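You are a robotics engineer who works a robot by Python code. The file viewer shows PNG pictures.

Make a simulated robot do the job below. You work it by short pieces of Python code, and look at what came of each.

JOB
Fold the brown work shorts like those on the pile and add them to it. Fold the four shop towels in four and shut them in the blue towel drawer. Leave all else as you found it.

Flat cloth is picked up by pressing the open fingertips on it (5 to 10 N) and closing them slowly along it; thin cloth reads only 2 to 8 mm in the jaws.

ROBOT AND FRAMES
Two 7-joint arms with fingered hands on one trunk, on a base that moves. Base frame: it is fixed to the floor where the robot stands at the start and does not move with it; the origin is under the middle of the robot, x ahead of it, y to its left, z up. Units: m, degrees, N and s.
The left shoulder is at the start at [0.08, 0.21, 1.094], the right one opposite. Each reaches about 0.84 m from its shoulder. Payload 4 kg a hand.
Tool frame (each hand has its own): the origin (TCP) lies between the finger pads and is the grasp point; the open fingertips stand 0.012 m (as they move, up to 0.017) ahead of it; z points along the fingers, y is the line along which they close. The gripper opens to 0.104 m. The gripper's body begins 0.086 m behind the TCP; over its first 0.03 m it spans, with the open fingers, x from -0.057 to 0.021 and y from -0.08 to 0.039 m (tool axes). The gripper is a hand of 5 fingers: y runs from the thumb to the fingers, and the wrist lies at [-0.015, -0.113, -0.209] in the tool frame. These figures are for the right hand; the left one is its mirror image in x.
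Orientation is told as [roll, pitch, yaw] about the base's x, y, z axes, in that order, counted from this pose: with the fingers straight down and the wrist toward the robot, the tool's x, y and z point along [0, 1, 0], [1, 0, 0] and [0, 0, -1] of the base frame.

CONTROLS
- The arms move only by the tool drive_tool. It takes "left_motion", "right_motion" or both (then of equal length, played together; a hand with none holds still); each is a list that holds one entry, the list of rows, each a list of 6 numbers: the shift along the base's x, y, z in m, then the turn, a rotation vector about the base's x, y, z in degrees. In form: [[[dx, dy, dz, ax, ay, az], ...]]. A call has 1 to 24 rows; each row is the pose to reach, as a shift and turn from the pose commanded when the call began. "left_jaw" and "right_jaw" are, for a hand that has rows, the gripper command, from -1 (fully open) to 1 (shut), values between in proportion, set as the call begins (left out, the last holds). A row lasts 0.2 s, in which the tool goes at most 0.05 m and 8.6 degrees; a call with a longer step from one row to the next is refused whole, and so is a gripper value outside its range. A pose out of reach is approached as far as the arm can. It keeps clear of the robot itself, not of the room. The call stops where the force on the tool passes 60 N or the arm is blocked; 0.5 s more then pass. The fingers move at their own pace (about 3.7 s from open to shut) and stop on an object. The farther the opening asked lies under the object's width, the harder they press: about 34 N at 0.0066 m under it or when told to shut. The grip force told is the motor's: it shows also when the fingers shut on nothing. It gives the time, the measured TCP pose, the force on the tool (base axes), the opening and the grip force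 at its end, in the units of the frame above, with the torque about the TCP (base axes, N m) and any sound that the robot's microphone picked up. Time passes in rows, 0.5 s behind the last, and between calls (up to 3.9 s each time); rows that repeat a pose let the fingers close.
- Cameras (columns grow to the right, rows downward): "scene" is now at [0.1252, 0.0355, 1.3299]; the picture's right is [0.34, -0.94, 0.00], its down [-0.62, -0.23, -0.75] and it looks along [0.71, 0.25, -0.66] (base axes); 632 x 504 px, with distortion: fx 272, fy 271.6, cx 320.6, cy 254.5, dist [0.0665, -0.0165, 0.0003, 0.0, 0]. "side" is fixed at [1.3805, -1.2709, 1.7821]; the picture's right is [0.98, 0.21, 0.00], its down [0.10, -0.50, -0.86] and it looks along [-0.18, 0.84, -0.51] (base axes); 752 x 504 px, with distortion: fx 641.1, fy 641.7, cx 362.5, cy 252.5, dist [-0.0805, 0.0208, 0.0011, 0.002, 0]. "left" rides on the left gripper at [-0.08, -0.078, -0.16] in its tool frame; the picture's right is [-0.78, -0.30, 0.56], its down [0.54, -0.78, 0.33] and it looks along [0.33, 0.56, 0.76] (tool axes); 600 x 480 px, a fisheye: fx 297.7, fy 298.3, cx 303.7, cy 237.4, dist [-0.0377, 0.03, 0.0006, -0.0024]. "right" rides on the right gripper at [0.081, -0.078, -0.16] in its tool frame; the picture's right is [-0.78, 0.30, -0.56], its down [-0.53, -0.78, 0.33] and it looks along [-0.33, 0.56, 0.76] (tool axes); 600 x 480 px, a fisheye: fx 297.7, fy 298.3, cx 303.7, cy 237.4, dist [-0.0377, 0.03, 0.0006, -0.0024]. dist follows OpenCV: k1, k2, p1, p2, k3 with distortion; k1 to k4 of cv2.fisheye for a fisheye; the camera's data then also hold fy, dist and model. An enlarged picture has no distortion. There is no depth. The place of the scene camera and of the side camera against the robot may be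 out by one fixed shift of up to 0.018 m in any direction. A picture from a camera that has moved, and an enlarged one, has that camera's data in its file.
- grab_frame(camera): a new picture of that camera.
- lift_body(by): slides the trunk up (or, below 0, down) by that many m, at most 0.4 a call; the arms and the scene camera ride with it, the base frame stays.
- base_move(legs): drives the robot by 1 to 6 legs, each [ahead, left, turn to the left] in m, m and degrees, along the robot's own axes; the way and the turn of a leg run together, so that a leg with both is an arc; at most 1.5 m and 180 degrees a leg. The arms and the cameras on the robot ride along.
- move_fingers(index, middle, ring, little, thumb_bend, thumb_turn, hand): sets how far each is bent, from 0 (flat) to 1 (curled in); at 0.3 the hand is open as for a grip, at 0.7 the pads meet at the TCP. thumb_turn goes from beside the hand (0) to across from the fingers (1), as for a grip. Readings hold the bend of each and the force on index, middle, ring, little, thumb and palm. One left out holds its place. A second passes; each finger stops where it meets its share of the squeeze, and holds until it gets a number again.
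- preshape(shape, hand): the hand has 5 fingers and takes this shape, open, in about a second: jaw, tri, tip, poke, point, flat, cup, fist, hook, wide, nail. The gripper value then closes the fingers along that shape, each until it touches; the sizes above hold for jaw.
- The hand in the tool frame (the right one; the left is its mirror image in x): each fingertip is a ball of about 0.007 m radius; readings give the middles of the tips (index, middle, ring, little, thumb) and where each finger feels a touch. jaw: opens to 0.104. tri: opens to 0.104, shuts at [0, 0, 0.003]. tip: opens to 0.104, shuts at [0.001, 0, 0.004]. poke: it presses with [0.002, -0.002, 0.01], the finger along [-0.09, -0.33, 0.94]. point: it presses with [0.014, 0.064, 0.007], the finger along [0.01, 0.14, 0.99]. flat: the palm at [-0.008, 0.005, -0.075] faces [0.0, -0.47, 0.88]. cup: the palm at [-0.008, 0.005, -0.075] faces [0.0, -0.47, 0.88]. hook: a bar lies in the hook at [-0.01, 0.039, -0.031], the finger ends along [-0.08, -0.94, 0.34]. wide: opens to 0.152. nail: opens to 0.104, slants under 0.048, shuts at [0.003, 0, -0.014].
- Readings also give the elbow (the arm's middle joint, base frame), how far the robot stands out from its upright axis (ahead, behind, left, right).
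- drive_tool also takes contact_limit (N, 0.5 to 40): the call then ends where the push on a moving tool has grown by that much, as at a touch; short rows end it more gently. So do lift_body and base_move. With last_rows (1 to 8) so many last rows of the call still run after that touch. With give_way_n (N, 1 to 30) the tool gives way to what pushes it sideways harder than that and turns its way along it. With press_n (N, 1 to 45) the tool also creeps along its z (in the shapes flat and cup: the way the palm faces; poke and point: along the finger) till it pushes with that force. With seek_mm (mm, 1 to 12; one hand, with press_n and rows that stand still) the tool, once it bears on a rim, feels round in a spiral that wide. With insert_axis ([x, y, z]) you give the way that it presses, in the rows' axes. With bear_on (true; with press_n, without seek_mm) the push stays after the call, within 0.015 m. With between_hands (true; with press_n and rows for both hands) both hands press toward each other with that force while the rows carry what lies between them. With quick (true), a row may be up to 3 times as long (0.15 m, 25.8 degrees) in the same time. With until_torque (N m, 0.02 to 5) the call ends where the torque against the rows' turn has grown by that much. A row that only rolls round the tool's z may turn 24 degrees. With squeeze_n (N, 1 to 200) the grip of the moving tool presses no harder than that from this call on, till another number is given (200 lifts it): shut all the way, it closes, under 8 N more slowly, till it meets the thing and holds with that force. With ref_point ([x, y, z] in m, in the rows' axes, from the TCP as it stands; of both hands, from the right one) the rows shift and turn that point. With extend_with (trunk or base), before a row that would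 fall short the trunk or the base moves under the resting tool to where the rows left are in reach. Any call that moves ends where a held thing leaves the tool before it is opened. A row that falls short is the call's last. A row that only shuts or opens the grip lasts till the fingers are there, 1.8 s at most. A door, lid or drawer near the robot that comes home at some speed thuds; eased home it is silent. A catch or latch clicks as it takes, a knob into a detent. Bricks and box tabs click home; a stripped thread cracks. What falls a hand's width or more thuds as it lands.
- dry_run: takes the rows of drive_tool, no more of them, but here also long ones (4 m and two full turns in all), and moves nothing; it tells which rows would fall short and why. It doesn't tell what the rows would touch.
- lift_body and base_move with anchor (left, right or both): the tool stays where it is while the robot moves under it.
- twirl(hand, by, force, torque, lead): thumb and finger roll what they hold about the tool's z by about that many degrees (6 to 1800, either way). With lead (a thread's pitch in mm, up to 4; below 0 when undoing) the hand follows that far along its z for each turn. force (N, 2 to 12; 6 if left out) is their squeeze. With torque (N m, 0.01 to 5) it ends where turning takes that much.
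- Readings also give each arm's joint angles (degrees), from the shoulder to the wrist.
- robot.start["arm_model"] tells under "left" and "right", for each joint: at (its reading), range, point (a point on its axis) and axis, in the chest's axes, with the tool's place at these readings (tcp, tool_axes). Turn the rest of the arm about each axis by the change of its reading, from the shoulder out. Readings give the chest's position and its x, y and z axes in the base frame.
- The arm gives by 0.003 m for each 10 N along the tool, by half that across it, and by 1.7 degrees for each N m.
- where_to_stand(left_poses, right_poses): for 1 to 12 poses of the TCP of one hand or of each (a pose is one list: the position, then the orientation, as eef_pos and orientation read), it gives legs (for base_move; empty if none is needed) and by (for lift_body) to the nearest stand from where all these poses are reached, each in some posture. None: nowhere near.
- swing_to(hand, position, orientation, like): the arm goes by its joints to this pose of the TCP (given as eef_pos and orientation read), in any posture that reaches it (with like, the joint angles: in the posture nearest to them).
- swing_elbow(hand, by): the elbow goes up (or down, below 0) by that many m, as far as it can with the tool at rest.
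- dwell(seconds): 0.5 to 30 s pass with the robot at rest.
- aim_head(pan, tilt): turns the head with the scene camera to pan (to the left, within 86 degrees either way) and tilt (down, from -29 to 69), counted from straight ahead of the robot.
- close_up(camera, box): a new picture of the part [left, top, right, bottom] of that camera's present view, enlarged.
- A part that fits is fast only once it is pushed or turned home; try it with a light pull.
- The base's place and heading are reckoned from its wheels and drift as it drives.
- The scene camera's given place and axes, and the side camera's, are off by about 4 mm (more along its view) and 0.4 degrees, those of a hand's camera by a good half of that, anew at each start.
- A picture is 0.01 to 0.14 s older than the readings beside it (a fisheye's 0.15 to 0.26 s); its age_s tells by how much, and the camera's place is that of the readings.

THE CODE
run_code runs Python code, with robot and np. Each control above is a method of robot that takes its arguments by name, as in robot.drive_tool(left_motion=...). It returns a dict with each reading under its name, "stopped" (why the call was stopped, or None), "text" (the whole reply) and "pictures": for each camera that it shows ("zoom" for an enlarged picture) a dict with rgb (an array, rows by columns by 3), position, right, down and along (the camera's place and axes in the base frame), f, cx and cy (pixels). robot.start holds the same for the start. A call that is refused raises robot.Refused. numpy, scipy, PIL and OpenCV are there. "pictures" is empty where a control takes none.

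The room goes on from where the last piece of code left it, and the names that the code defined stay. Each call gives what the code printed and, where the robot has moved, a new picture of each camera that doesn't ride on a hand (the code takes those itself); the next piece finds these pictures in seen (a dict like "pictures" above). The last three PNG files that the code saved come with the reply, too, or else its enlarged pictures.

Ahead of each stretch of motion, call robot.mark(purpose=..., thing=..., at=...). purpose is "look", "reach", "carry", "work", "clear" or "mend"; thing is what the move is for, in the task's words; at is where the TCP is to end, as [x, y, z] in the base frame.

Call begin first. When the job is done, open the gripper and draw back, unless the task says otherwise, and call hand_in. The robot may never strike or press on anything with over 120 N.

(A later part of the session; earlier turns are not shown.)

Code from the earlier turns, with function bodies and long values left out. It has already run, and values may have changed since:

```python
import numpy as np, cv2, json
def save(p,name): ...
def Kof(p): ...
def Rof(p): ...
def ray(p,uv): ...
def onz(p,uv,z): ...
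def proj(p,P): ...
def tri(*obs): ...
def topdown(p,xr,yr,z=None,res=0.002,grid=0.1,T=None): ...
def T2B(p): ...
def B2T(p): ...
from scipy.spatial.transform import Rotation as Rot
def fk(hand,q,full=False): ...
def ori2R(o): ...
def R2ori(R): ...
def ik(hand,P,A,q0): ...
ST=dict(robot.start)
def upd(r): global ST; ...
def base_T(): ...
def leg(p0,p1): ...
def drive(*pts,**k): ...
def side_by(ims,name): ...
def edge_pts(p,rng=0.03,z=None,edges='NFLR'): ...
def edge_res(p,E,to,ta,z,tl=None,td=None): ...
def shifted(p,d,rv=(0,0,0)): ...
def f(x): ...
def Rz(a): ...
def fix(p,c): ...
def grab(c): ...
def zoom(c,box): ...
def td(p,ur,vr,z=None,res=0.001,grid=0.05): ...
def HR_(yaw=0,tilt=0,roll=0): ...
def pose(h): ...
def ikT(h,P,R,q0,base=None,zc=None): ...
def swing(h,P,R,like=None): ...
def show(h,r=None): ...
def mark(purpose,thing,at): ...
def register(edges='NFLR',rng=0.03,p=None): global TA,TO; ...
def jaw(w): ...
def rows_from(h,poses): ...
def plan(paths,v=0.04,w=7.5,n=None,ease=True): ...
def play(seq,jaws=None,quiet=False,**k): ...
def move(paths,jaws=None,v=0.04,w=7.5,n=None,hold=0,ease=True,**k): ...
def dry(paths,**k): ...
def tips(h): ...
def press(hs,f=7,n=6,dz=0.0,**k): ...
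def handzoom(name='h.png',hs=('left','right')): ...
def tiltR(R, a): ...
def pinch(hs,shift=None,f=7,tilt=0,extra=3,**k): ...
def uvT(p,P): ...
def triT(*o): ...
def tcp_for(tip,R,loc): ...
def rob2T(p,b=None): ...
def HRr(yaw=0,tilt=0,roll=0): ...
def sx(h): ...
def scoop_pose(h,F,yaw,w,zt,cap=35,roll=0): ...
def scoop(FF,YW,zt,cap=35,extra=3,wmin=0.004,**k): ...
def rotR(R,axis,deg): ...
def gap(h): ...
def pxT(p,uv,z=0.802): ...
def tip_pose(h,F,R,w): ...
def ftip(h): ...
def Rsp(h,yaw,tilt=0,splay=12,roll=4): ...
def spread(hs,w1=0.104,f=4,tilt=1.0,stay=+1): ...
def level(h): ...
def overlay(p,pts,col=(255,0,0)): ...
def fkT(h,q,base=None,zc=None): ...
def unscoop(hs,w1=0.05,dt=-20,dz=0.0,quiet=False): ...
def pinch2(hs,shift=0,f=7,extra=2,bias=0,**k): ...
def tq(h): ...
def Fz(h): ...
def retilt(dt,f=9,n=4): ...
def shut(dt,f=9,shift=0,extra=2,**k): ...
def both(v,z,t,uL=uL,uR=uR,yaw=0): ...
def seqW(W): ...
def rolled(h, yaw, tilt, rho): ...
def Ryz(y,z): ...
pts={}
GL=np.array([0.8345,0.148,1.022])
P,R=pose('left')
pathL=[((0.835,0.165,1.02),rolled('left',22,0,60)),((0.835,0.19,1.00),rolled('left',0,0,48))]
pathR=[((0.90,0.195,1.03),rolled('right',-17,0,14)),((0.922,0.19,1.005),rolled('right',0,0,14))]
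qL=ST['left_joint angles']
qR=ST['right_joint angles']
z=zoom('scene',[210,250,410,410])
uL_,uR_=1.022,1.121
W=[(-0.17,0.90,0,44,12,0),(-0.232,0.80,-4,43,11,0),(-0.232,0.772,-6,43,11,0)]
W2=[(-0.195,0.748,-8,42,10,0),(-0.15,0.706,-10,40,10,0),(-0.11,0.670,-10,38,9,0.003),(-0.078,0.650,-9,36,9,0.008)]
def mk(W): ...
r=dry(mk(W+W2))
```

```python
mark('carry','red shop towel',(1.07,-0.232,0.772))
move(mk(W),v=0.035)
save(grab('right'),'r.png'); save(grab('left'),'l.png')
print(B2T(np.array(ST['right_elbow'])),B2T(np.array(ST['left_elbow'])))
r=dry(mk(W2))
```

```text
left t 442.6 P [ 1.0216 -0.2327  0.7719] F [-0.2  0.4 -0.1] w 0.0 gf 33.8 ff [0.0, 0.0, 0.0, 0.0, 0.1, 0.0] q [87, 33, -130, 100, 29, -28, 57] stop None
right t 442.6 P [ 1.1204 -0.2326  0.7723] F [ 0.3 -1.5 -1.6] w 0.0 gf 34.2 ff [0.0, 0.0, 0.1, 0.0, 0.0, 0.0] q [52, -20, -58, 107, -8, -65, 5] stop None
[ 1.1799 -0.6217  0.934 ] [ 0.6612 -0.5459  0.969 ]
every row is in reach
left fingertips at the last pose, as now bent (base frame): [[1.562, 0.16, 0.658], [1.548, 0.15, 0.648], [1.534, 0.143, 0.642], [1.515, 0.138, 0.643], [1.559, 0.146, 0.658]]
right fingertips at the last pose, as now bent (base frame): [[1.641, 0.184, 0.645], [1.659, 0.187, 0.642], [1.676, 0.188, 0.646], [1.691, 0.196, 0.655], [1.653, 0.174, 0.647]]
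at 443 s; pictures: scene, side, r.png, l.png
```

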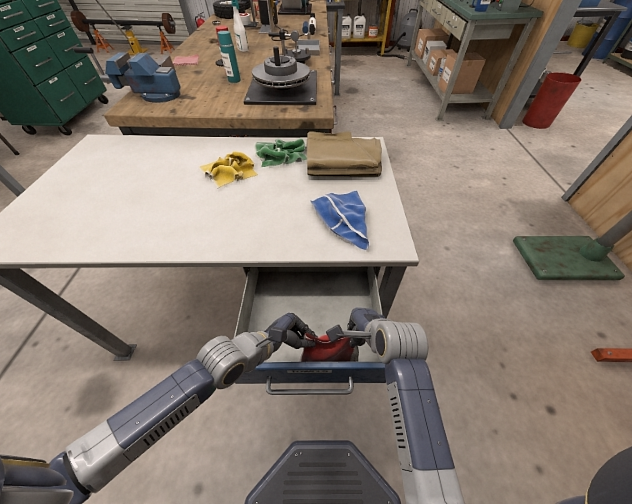

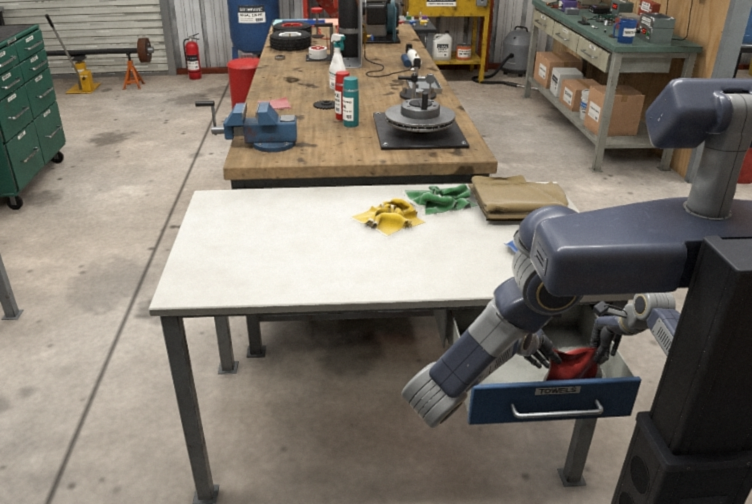

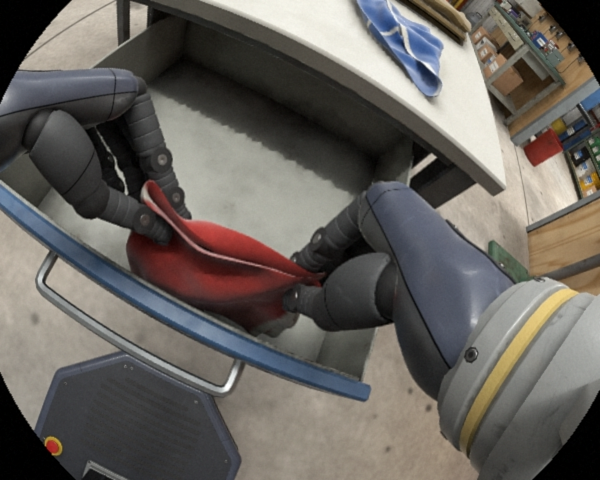

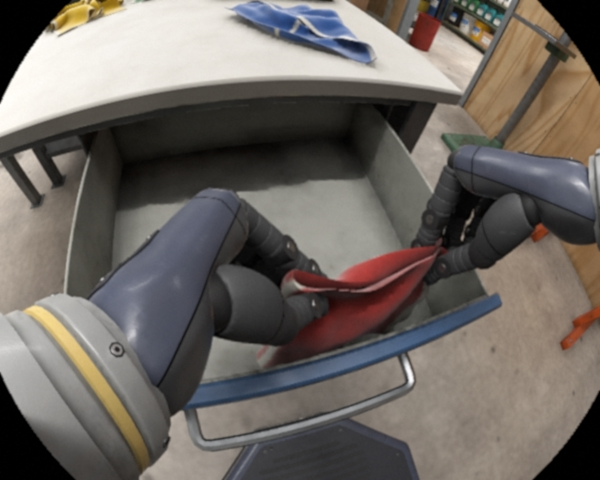

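```python
mark('carry','red shop towel',(1.07,-0.078,0.652))
move(mk(W2),v=0.022)
save(grab('right'),'r.png'); save(grab('left'),'l.png')
save(zoom('scene',[250,270,400,380]),'z.png')
print(np.round(tips('left'),3),np.round(tips('right'),3))
```

```text
left t 445.7 P [ 1.0219 -0.0771  0.6584] F [-0.9  0.8 -1.4] w 0.0 gf 34.6 ff [0.1, 0.0, 0.0, 0.1, 0.0, 0.1] q [27, 43, -98, 48, 79, -14, 29] stop None
right t 445.7 P [ 1.1219 -0.0772  0.6501] F [ 0.8 -2.9  0. ] w 0.0 gf 34.2 ff [0.0, 0.1, 0.1, 0.0, 0.0, 0.1] q [20, 33, -67, 53, 20, -43, 42] stop None
[[ 1.031 -0.071  0.658]
 [ 1.015 -0.076  0.648]
 [ 0.999 -0.08   0.642]
 [ 0.98  -0.079  0.642]
 [ 1.024 -0.083  0.657]] [[ 1.114 -0.072  0.646]
 [ 1.133 -0.074  0.642]
 [ 1.15  -0.078  0.647]
 [ 1.166 -0.075  0.655]
 [ 1.123 -0.085  0.647]]
at 446 s; pictures: scene, side, r.png, l.png, z.png
```

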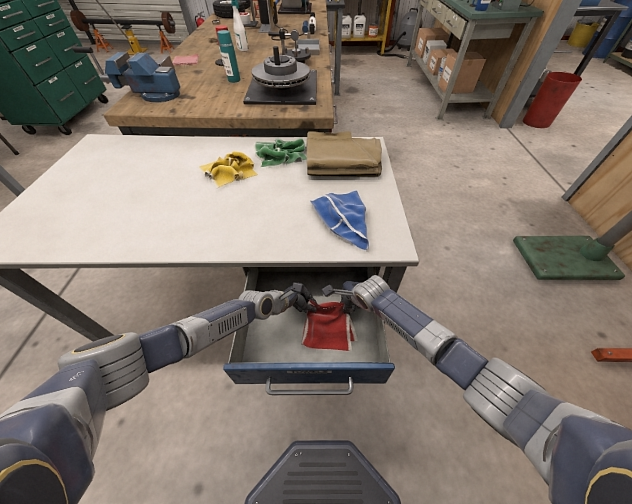

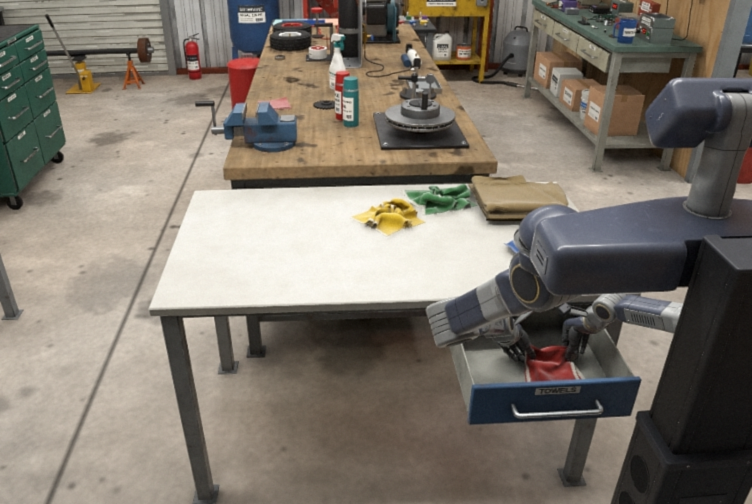

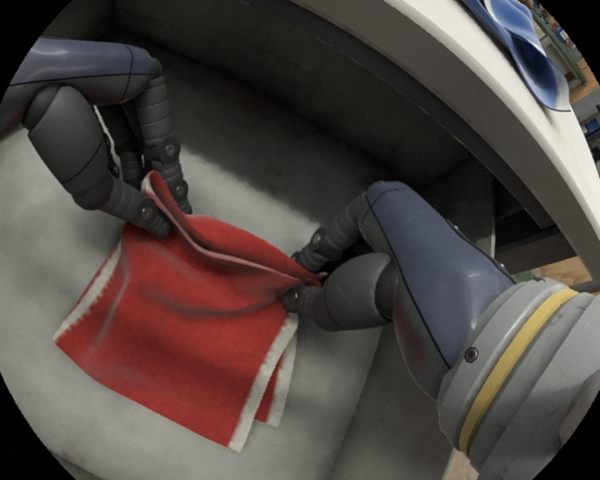

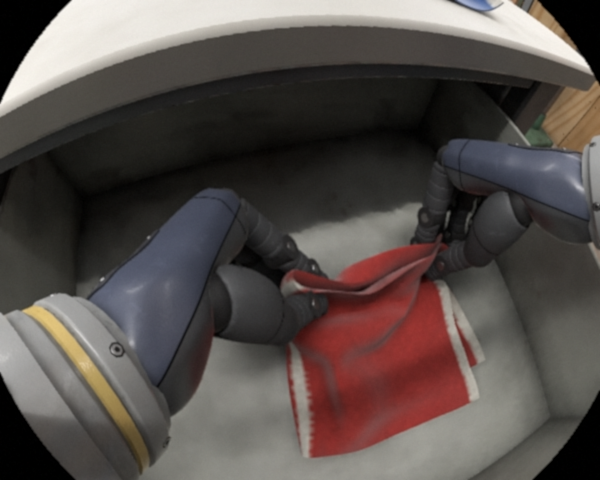

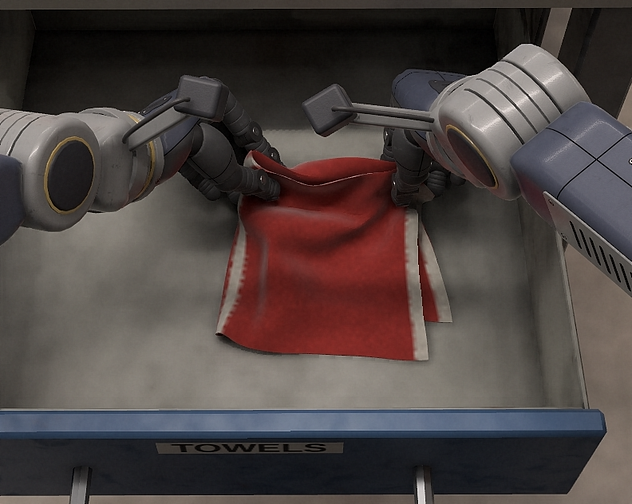

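```python
def letgo(hs,w1=0.04,dt=12,side=-1,d=(0,0,0),quiet=False,axis=None):
    # open; the thumb (side -1) or the fingers (+1) keep their place, then go on by d
    seq={};n=int(np.ceil(w1/0.0056))
    for h in hs:
        P,R=pose(h);L=[]
        ax=R[:,0].copy() if axis is None else np.array(axis,float)
        for i in range(n):
            w=min(w1,0.0056*(i+1));a=min(1,(i+1)/n)
            th=(dt[h] if isinstance(dt,dict) else dt)*a
            Ri=tiltR(R,th) if axis is None else Rot.from_rotvec(ax*np.radians(th)).as_matrix()@R
            s=side[h] if isinstance(side,dict) else side
            F=P+R@[0,s*0.0075,0.004]+np.array(d[h] if isinstance(d,dict) else d)*a
            L.append((F-Ri@[0,s*(0.0075+w/2),0.004],Ri))
        seq[h]=L
    return play(seq,{h:w1 for h in hs},quiet=quiet)
mark('clear','red shop towel',(1.07,-0.06,0.66))
letgo(['left','right'],0.04,14,-1,d={'left':(0,0.002,-0.005),'right':(0,0.002,-0.001)},axis=(1,0,0))
print(np.round(tips('left'),3),np.round(tips('right'),3))
save(grab('right'),'r.png'); save(grab('left'),'l.png')
save(zoom('scene',[250,270,400,380]),'z.png')
```

```text
left t 447.8 P [ 1.0224 -0.0565  0.6562] F [-1.3  1.2  0. ] w 0.0416 gf 0.1 ff [0.0, 0.0, 0.1, 0.1, 0.1, 0.0] q [26, 33, -81, 44, 98, -6, -16] stop None
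right t 447.8 P [ 1.122  -0.0572  0.6524] F [-1.   0.   0.2] w 0.0406 gf 0.0 ff [0.1, 0.0, 0.1, 0.1, 0.0, 0.0] q [22, 26, -65, 55, -2, -30, 52] stop None
[[ 1.03  -0.03   0.659]
 [ 1.016 -0.029  0.649]
 [ 1.    -0.027  0.643]
 [ 0.981 -0.024  0.643]
 [ 1.024 -0.086  0.651]] [[ 1.116 -0.03   0.651]
 [ 1.132 -0.029  0.649]
 [ 1.148 -0.029  0.65 ]
 [ 1.166 -0.028  0.66 ]
 [ 1.122 -0.085  0.647]]
at 448 s; pictures: scene, side, r.png, l.png, z.png
```

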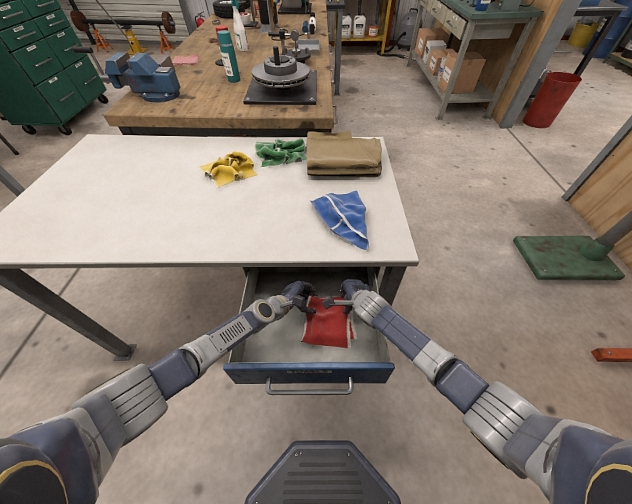

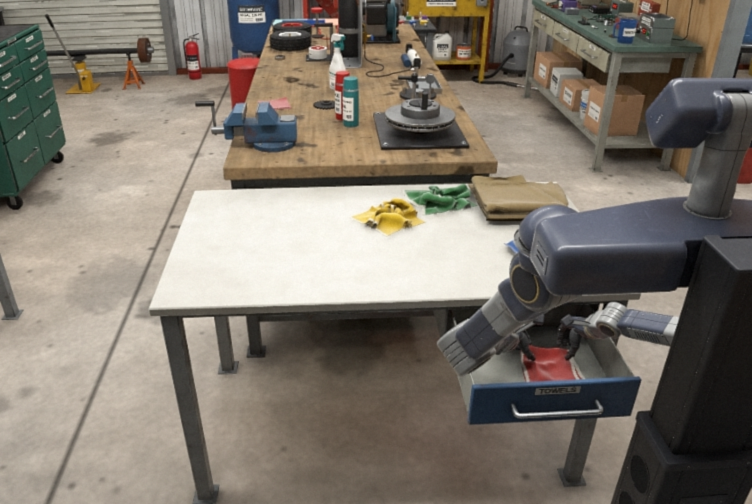

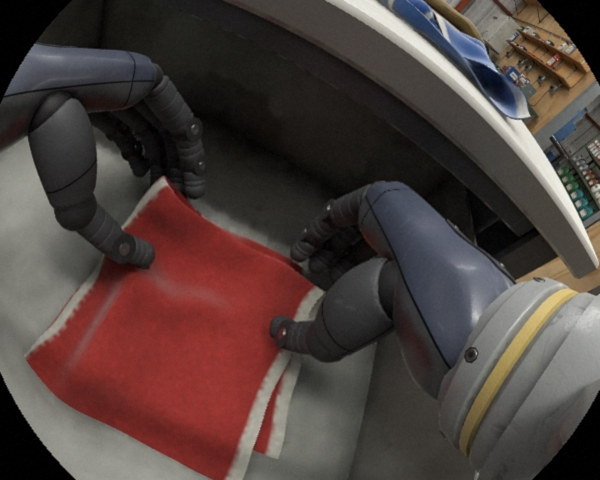

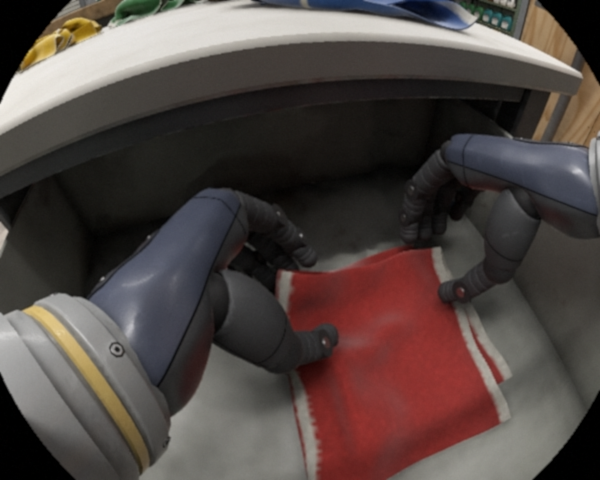

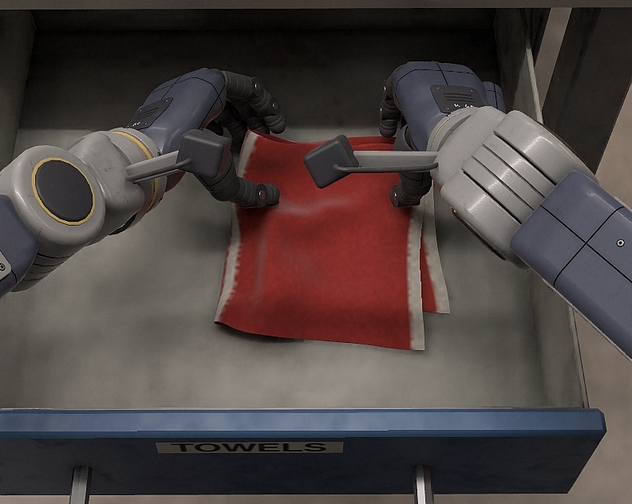

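```python
PL,RL=pose('left');PR,RR=pose('right')
path={'left':[(PL+[0,-0.012,0.03],rolled('left',0,-2,33)),(PL+[-0.02,-0.06,0.13],rolled('left',0,-8,22)),((0.95,-0.13,0.90),rolled('left',0,-2,10)),((0.90,-0.10,0.97),HR_(-10,3))],
      'right':[(PR+[0,-0.012,0.03],rolled('right',0,0,9)),(PR+[0.005,-0.06,0.13],rolled('right',0,-4,8)),((1.17,-0.12,0.90),rolled('right',5,0,5)),((1.24,-0.06,0.97),HR_(10,3))]}
r=dry(path)
if 'every row is in reach' in r['text']:
    mark('clear','red shop towel',(1.07,-0.08,0.97))
    move(path,v=0.04)
z=zoom('scene',[230,265,400,395]); save(z,'z.png')
td(z,(0.8,1.24),(-0.28,0.04),z=0.635,res=0.0007).save('td.png')
save(zoom('scene',[295,180,385,260]),'b.png')
```

```text
every row is in reach
left fingertips at the last pose, as now bent (base frame): [[1.447, 0.122, 0.968], [1.43, 0.12, 0.968], [1.414, 0.119, 0.972], [1.398, 0.118, 0.984], [1.448, 0.066, 0.966]]
right fingertips at the last pose, as now bent (base frame): [[1.739, 0.254, 0.968], [1.754, 0.263, 0.968], [1.768, 0.27, 0.972], [1.782, 0.279, 0.984], [1.77, 0.208, 0.966]]
left t 451.6 P [ 0.9    -0.0997  0.9709] F [-0.1  1.3 -1.2] w 0.0416 gf 0.1 ff [0.0, 0.0, 0.0, 0.0, 0.0, 0.1] q [32, 38, -47, 108, 22, -92, 18] stop None
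right t 451.6 P [ 1.2399 -0.0592  0.9706] F [-1.8 -0.1  0.6] w 0.0406 gf 0.2 ff [0.0, 0.0, 0.1, 0.1, 0.0, 0.0] q [43, 50, -58, 98, 35, -82, 19] stop None
at 452 s; pictures: scene, side, z.png, td.png, b.png
```

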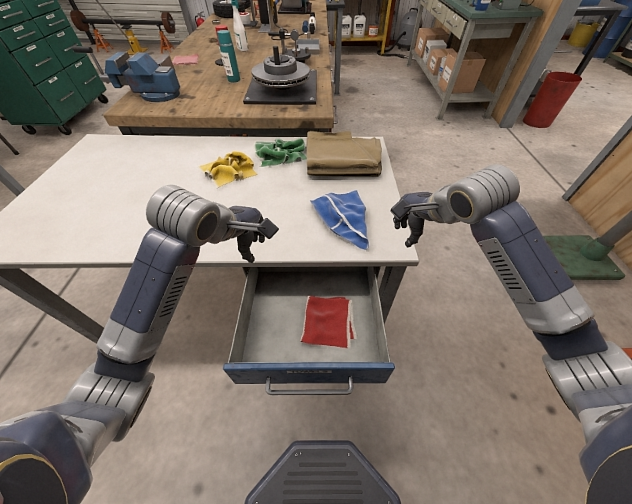

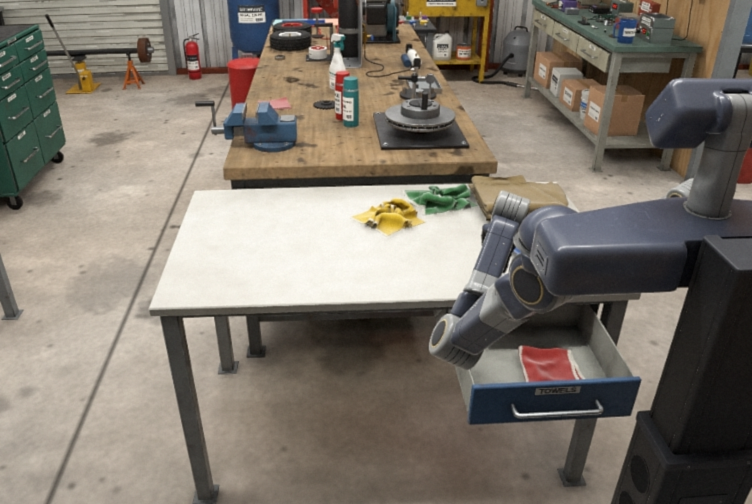

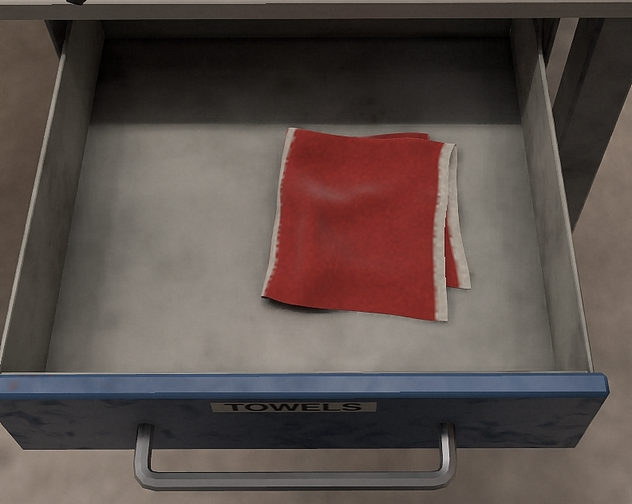

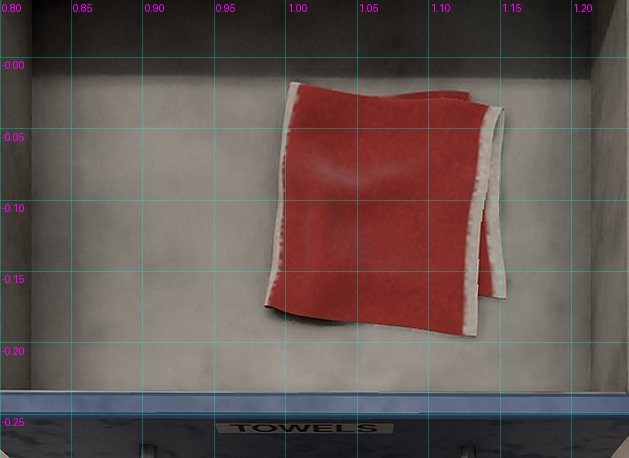

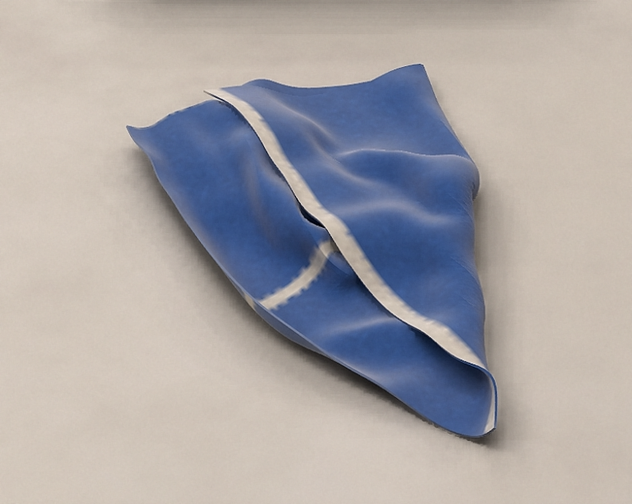

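```python
mark('reach','blue shop towel',(1.12,0.16,0.97))
drive((0.93,-0.40,90))
register()
show('left');show('right')
a=zoom('right',[150,130,400,380]); b=zoom('left',[290,80,480,270]); d=zoom('scene',[330,205,450,325])
save(grab('right'),'r.png'); save(b,'b.png'); save(d,'d.png')
```

```text
base [[0.219, 0.119, 0.089]] [ 0.9298 -0.3992 90.1112] None
reg [-0.0004 -0.0012] 0.21237230947368507 {'N': 26, 'F': 28, 'L': 21, 'R': 25} 0.0016242284059133638
reg [ 0.     -0.0003] 0.01740699843804563 {'N': 27, 'F': 27, 'L': 22, 'R': 27} 0.0016431925449253981
left t 454.0 P [0.7807 0.1156 0.9712] F [-0.8  0.9  1.4] w 0.0416 gf 0.0 ff [0.0, 0.0, 0.0, 0.0, 0.1, 0.1] q [32, 38, -47, 108, 22, -92, 18] stop None
right t 454.0 P [1.1198 0.1561 0.9704] F [-1.9 -0.7 -0.6] w 0.0406 gf 0.1 ff [0.0, 0.0, 0.0, 0.0, 0.1, 0.0] q [43, 50, -58, 99, 35, -82, 19] stop None
at 454 s; pictures: scene, side, r.png, b.png, d.png
```

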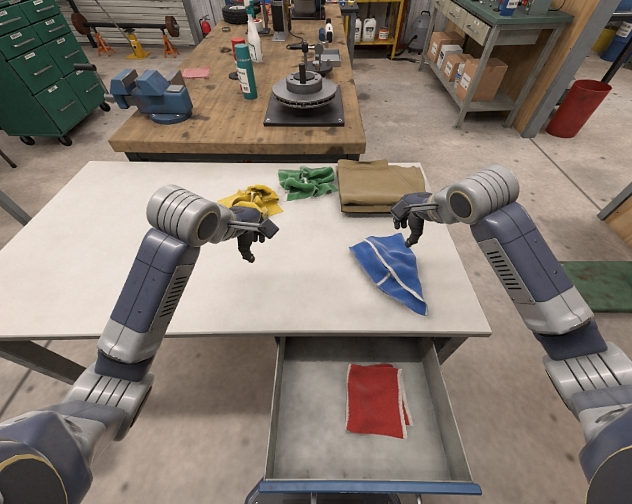

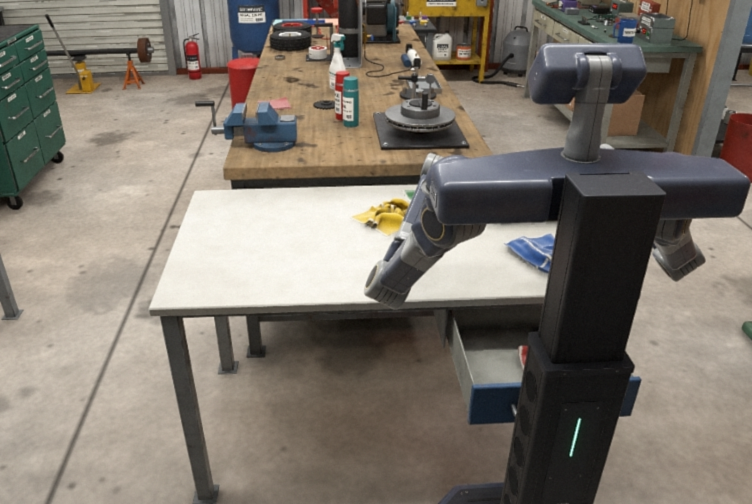

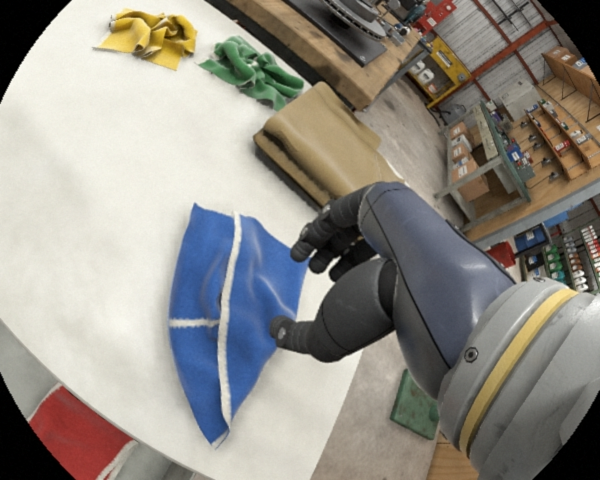

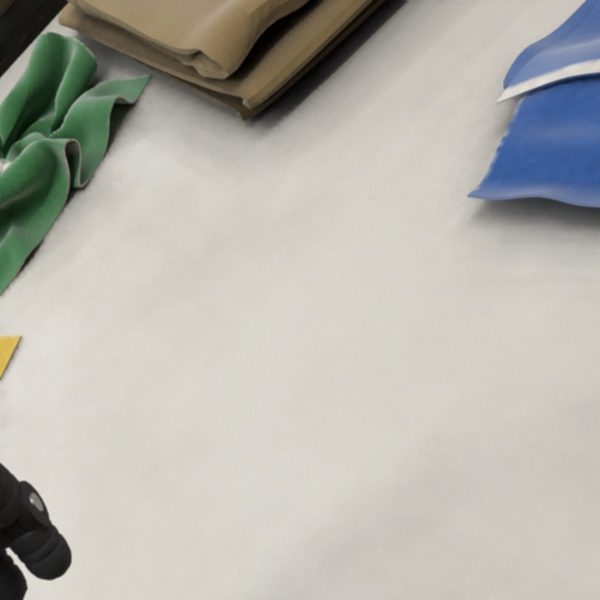

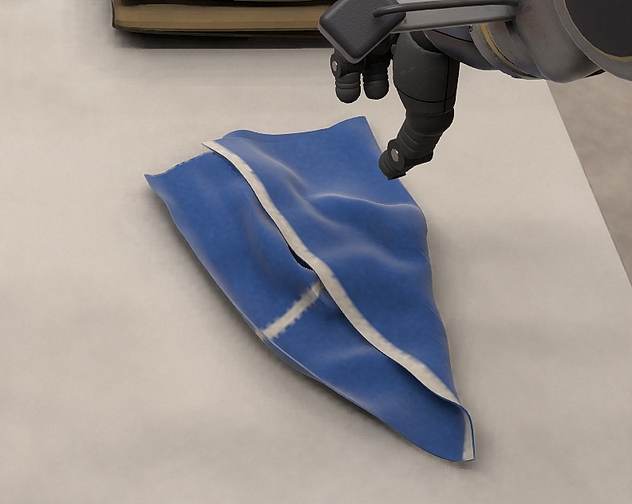

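```python
a1=zoom('right',[170,180,270,280]); a2=zoom('right',[170,380,260,470]); b=zoom('left',[420,80,580,240]); d2=zoom('scene',[395,285,440,325])
side_by([a1,a2],'a.png'); save(b,'b.png'); save(d2,'d.png')
```

```text
at 454 s; pictures: a.png, b.png, d.png
```

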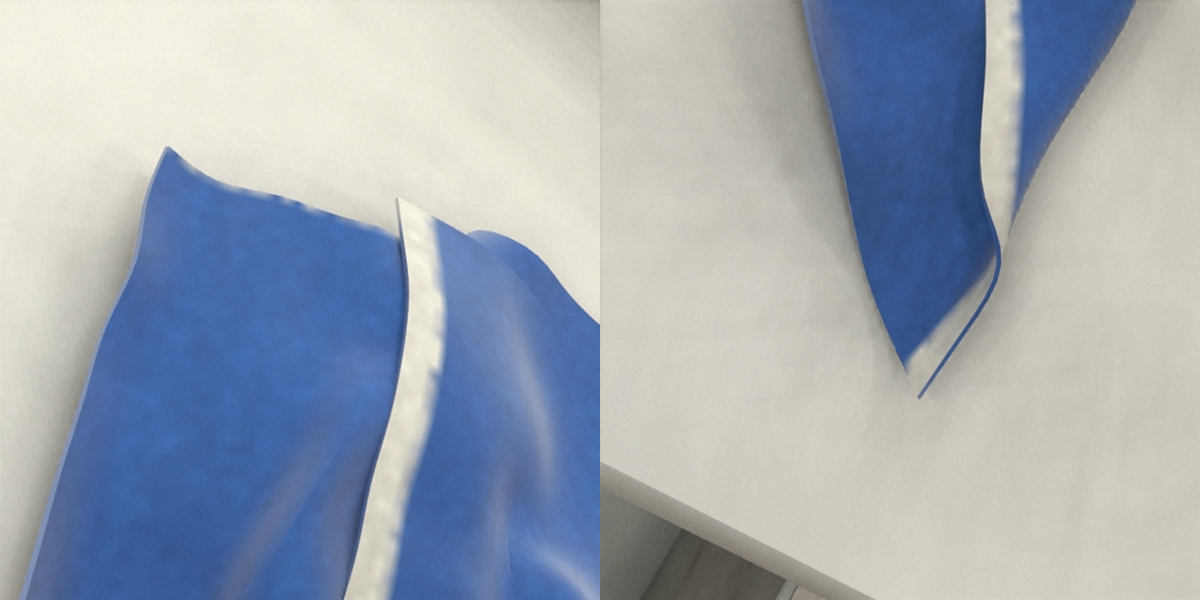

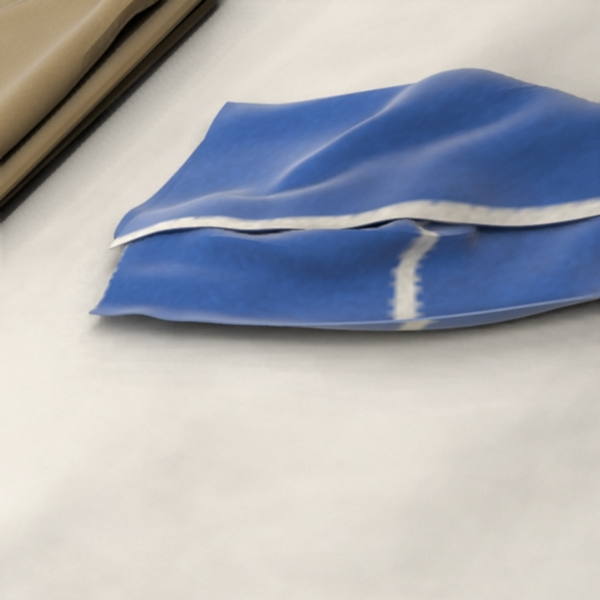

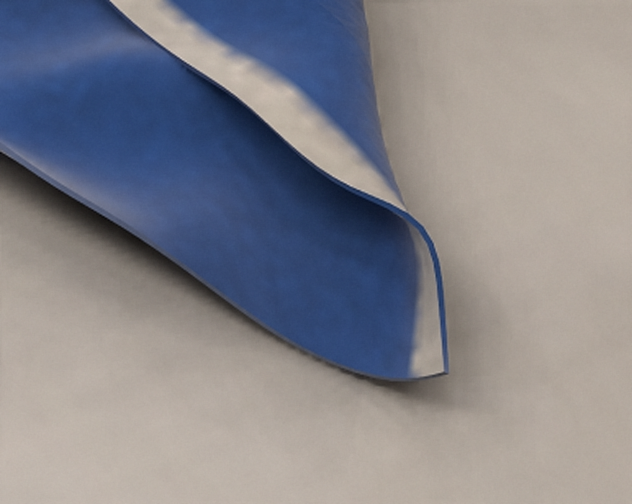

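```python
for nm,o in dict(A=[(a2,(318,398)),(d2,(447,373))],Atop=[(a2,(398,262)),(d2,(415,222))],Alow=[(a2,(305,372)),(d2,(408,380))],C=[(a1,(166,148)),(b,(90,313)),(d,(145,175))],B=[(a1,(398,198)),(b,(111,246)),(d,(203,142))],
   far=[(b,(227,102)),(d,(364,117))],stripeEdge=[(b,(415,322)),(d,(261,333))]).items():
    x,e=triT(*o);pts[nm]=x;print(nm,np.round(x,4),e)
```

```text
A [1.187  0.0321 0.8194] [0.0012 0.0012]
Atop [1.1853 0.0602 0.8286] [0.001 0.001]
Alow [1.1829 0.0344 0.8126] [0.0003 0.0003]
C [1.0098 0.2525 0.8187] [0.0004 0.0023 0.0027]
B [1.0528 0.2801 0.8231] [0.0009 0.002  0.0028]
far [1.1805 0.3183 0.8093] [0.0019 0.0019]
stripeEdge [1.0747 0.1214 0.8143] [0.003 0.003]
at 454 s; pictures: none, as the robot has not moved
```

```python
RA=rolled('right',-78,0,3)
GA=np.array([1.1855,0.050,0.8170])
path={'right':[((1.165,0.085,0.92),rolled('right',-50,0,3)),(GA+[0.002,-0.004,0.035],RA),(GA,RA)]}
r=dry(path)
if 'every row is in reach' in r['text']:
    mark('reach','blue shop towel',GA)
    move(path,{'right':0.034},v=0.03)
a=zoom('right',[200,200,380,380]); d=zoom('scene',[385,270,455,335])
save(a,'a.png');save(d,'d.png'); print(np.round(tips('right'),3))
```

```text
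every row is in reach
right fingertips at the last pose, as now bent (base frame): [[1.691, 0.343, 0.813], [1.701, 0.329, 0.813], [1.708, 0.315, 0.816], [1.718, 0.301, 0.827], [1.646, 0.311, 0.814]]
right t 457.5 P [1.1855 0.0496 0.8167] F [-0.2  0.8 -0.5] w 0.0333 gf 0.0 ff [0.0, 0.1, 0.0, 0.1, 0.0, 0.0] q [38, 23, -63, 94, -18, -109, 96] stop None
[[1.208 0.061 0.814]
 [1.211 0.044 0.812]
 [1.215 0.028 0.815]
 [1.221 0.013 0.826]
 [1.162 0.045 0.813]]
at 457 s; pictures: scene, side, a.png, d.png
```

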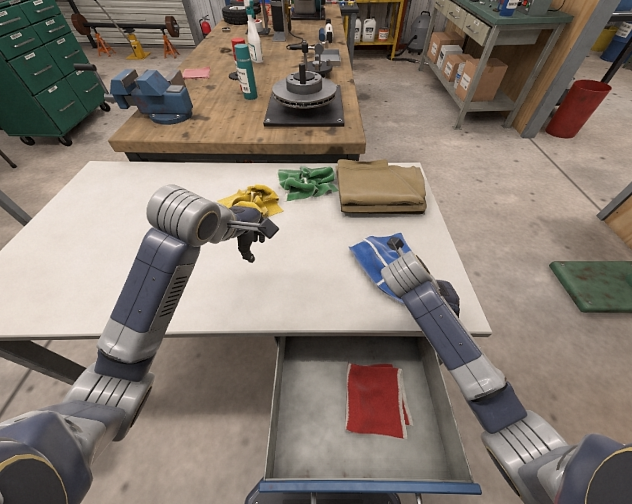

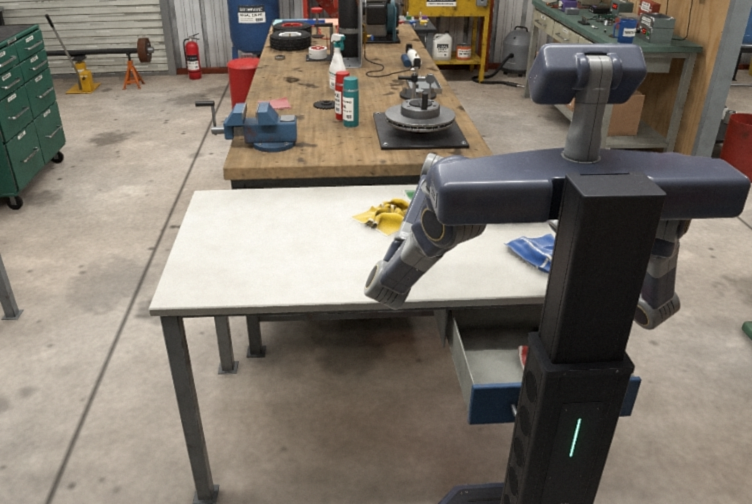

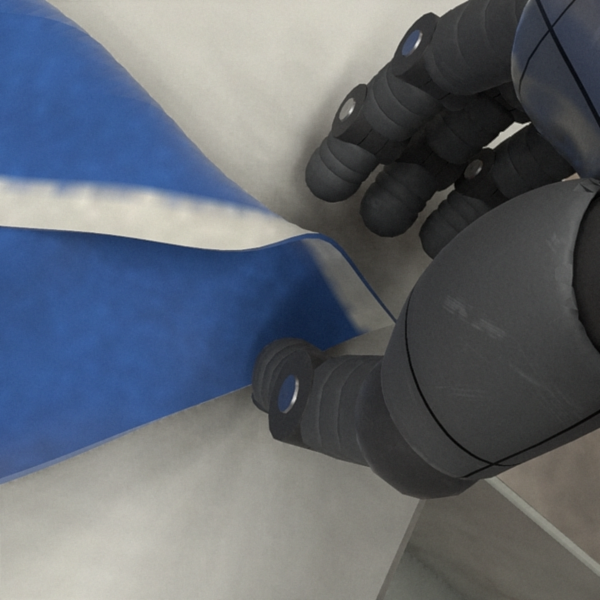

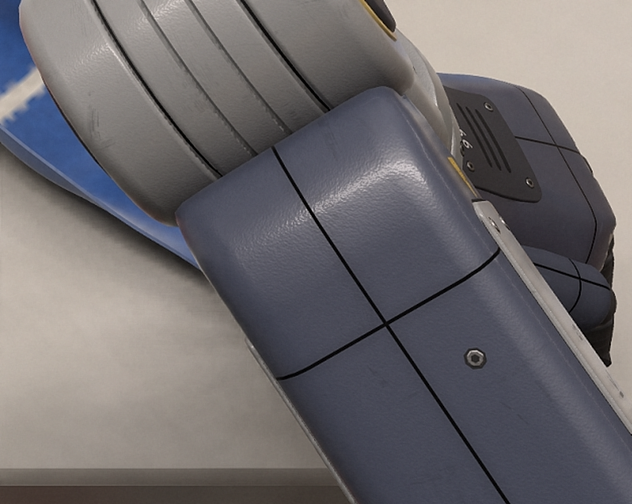

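```python
mark('work','blue shop towel',GA)
P,R=pose('right')
play({'right':[(P+[0,0.001,-0.001],R)]*2},{'right':0}); print(gap('right'))
top=np.array([1.00,0.16,1.215])
path={'right':[(P+[-0.005,0.015,0.05],rolled('right',-68,3,3)),((1.12,0.12,1.02),rolled('right',-35,15,3)),(top,rolled('right',0,38,0))]}
r=dry(path)
if 'every row is in reach' in r['text'] and max(gap('right'))>0.0095:
    mark('carry','blue shop towel',top)
    move(path,v=0.035)
print(gap('right'))
save(grab('left'),'l.png'); save(grab('right'),'r.png')
```

```text
right t 458.3 P [1.1855 0.0506 0.8162] F [-0.4  0.2 -0.3] w 0.0135 gf 0.1 ff [0.1, 0.1, 0.1, 0.0, 0.0, 0.1] q [38, 23, -63, 94, -18, -108, 96] stop None
(0.0288, 0.0308)
every row is in reach
right fingertips at the last pose, as now bent (base frame): [[1.453, 0.38, 1.214], [1.469, 0.386, 1.217], [1.485, 0.389, 1.22], [1.502, 0.387, 1.229], [1.463, 0.37, 1.207]]
right t 462.7 P [0.9999 0.1602 1.2153] F [-1.2 -0.2  0. ] w 0.0 gf 34.2 ff [0.0, 0.1, 0.1, 0.1, 0.1, 0.2] q [18, 73, -52, 111, 10, -96, 49] stop None
(0.0031, 0.008)
at 465 s; pictures: scene, side, l.png, r.png
```

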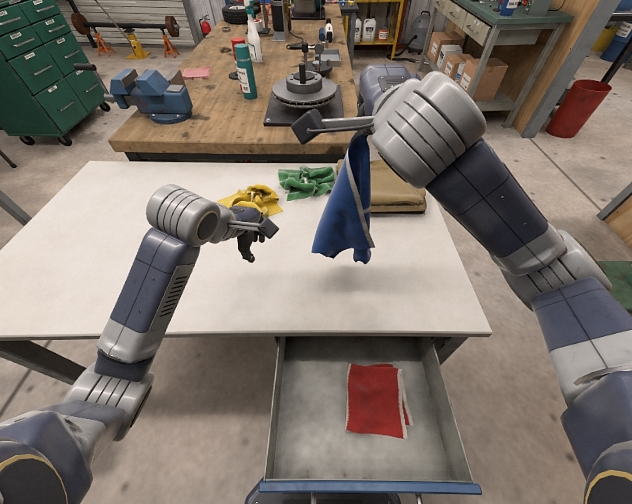

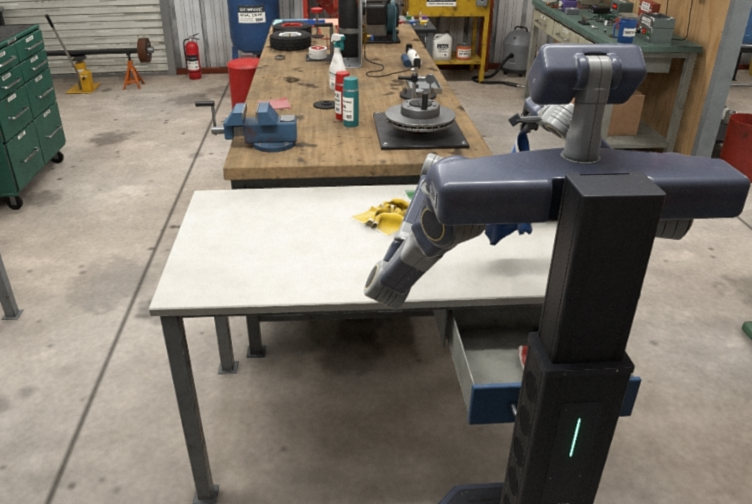

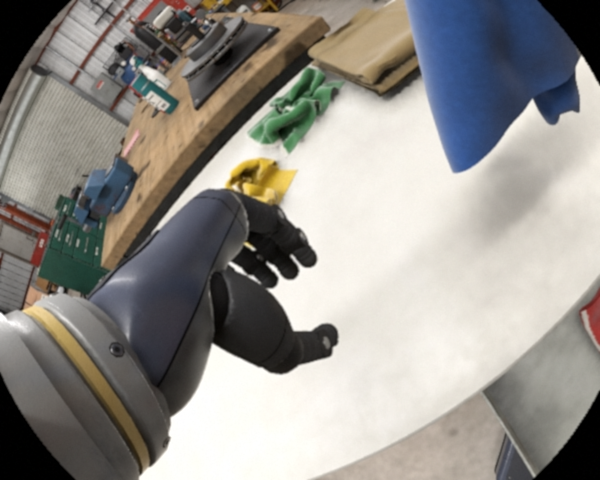

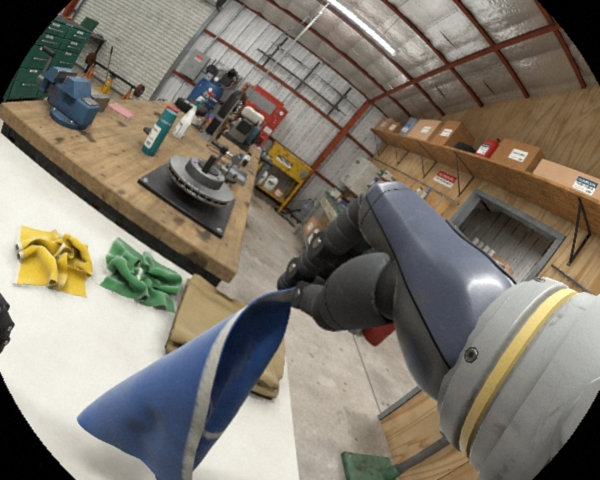

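```python
a=zoom('right',[60,260,320,480]); d=zoom('scene',[290,130,400,280]); b=zoom('left',[400,0,600,200]); c=zoom('side',[470,110,560,260])
save(d,'d.png');save(b,'b.png');save(a,'a.png')
```

```text
at 471 s; pictures: d.png, b.png, a.png
```

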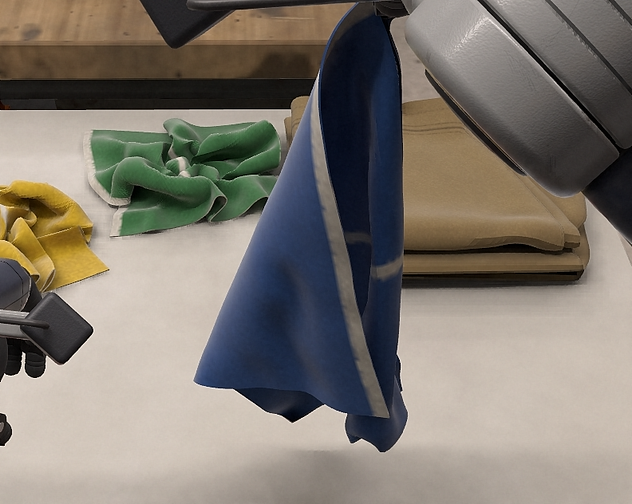

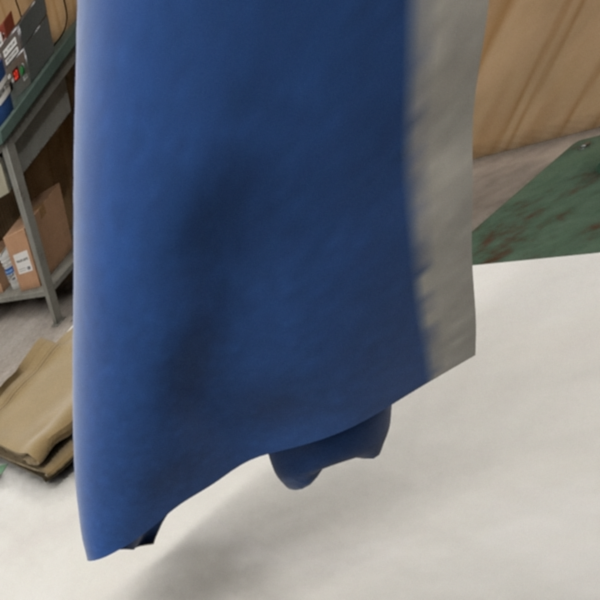

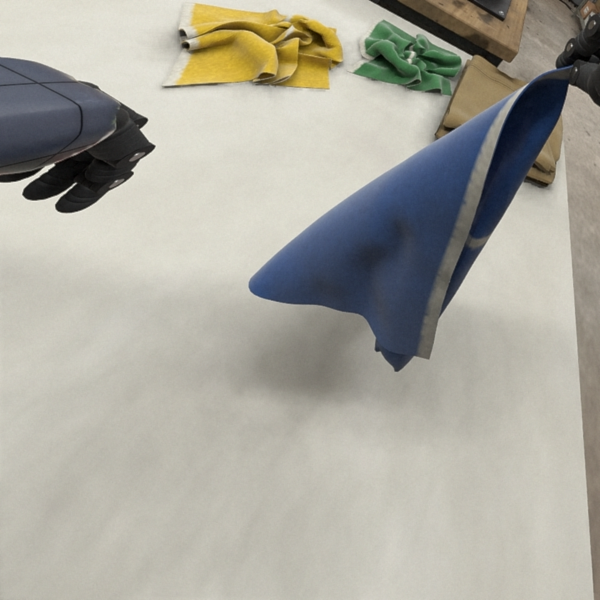

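```python
for nm,o in dict(B=[(d,(388,417)),(b,(476,354)),(a,(429,359))],Bin=[(d,(370,414)),(b,(430,380)),(a,(416,357))],bend=[(d,(325,401)),(b,(268,455)),(a,(358,315))],left=[(d,(195,381)),(b,(88,559)),(a,(250,288))],
   low=[(d,(383,451)),(b,(377,457)),(a,(397,371))],stripe=[(d,(403,262)),(a,(487,240))]).items():
    x,e=triT(*o);pts[nm]=x;print(nm,np.round(x,4),e)
print(np.round(tips('right'),3))
```

```text
B [1.0294 0.0884 0.9799] [0.0053 0.0081 0.0081]
Bin [1.0187 0.0906 0.9794] [0.006  0.0072 0.008 ]
bend [0.9831 0.1149 0.9648] [0.0052 0.0025 0.0045]
left [0.8987 0.1248 0.9737] [0.0042 0.0108 0.0102]
low [1.029  0.0979 0.9297] [0.0041 0.0068 0.0033]
stripe [1.0231 0.1248 1.0772] [0.0024 0.0024]
[[0.993 0.162 1.213]
 [1.011 0.167 1.214]
 [1.027 0.16  1.215]
 [1.042 0.154 1.225]
 [1.003 0.159 1.212]]
at 471 s; pictures: none, as the robot has not moved
```

```python
def Rside(h,az,pitch=0):
    # fingers pointing horizontally to azimuth az (deg from +u), index on top, pitched down by pitch
    a=np.radians(az);p=np.radians(pitch)
    z=np.array([np.cos(a)*np.cos(p),np.sin(a)*np.cos(p),-np.sin(p)])
    y=np.array([-np.sin(a),np.cos(a),0])*(1 if h=='left' else -1)
    return Ryz(y,z)
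top=np.array([0.89,0.22,1.175])
path={'right':[((0.95,0.19,1.195),HR_(-22,32)),(top,HR_(-48,25))],'left':[((0.78,0.05,0.97),rolled('left',25,0,40)),((0.82,0.03,0.96),Rside('left',80,10))]}
r=dry(path)
if 'every row is in reach' in r['text']:
    mark('reach','blue shop towel',(0.82,0.03,0.96))
    move(path,{'left':0.055},v=0.025,w=6.5)
print(B2T(np.array(ST['right_elbow'])),B2T(np.array(ST['left_elbow'])),gap('right'))
save(grab('left'),'l.png'); save(grab('right'),'r.png')
```

```text
every row is in reach
left fingertips at the last pose, as now bent (base frame): [[1.301, 0.198, 0.965], [1.301, 0.195, 0.948], [1.301, 0.189, 0.933], [1.301, 0.174, 0.92], [1.357, 0.204, 0.959]]
right fingertips at the last pose, as now bent (base frame): [[1.333, 0.404, 1.172], [1.35, 0.4, 1.172], [1.361, 0.385, 1.174], [1.374, 0.374, 1.186], [1.34, 0.396, 1.172]]
right t 476.3 P [0.8897 0.2208 1.1744] F [-2.1 -0.4 -1.6] w 0.0 gf 34.4 ff [0.0, 0.1, 0.0, 0.0, 0.0, 0.1] q [-30, 92, -55, 33, -7, -112, 79] stop None
left t 476.3 P [0.8196 0.0304 0.9608] F [ 0.3  2.6 -0.4] w 0.0536 gf 0.1 ff [0.0, 0.0, 0.1, 0.0, 0.0, 0.1] q [1, -16, -44, 109, -91, -70, 164] stop None
[ 1.0036 -0.0563  1.208 ] [ 0.7052 -0.4221  0.928 ] (0.0011, 0.0063)
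at 478 s; pictures: scene, side, l.png, r.png
```

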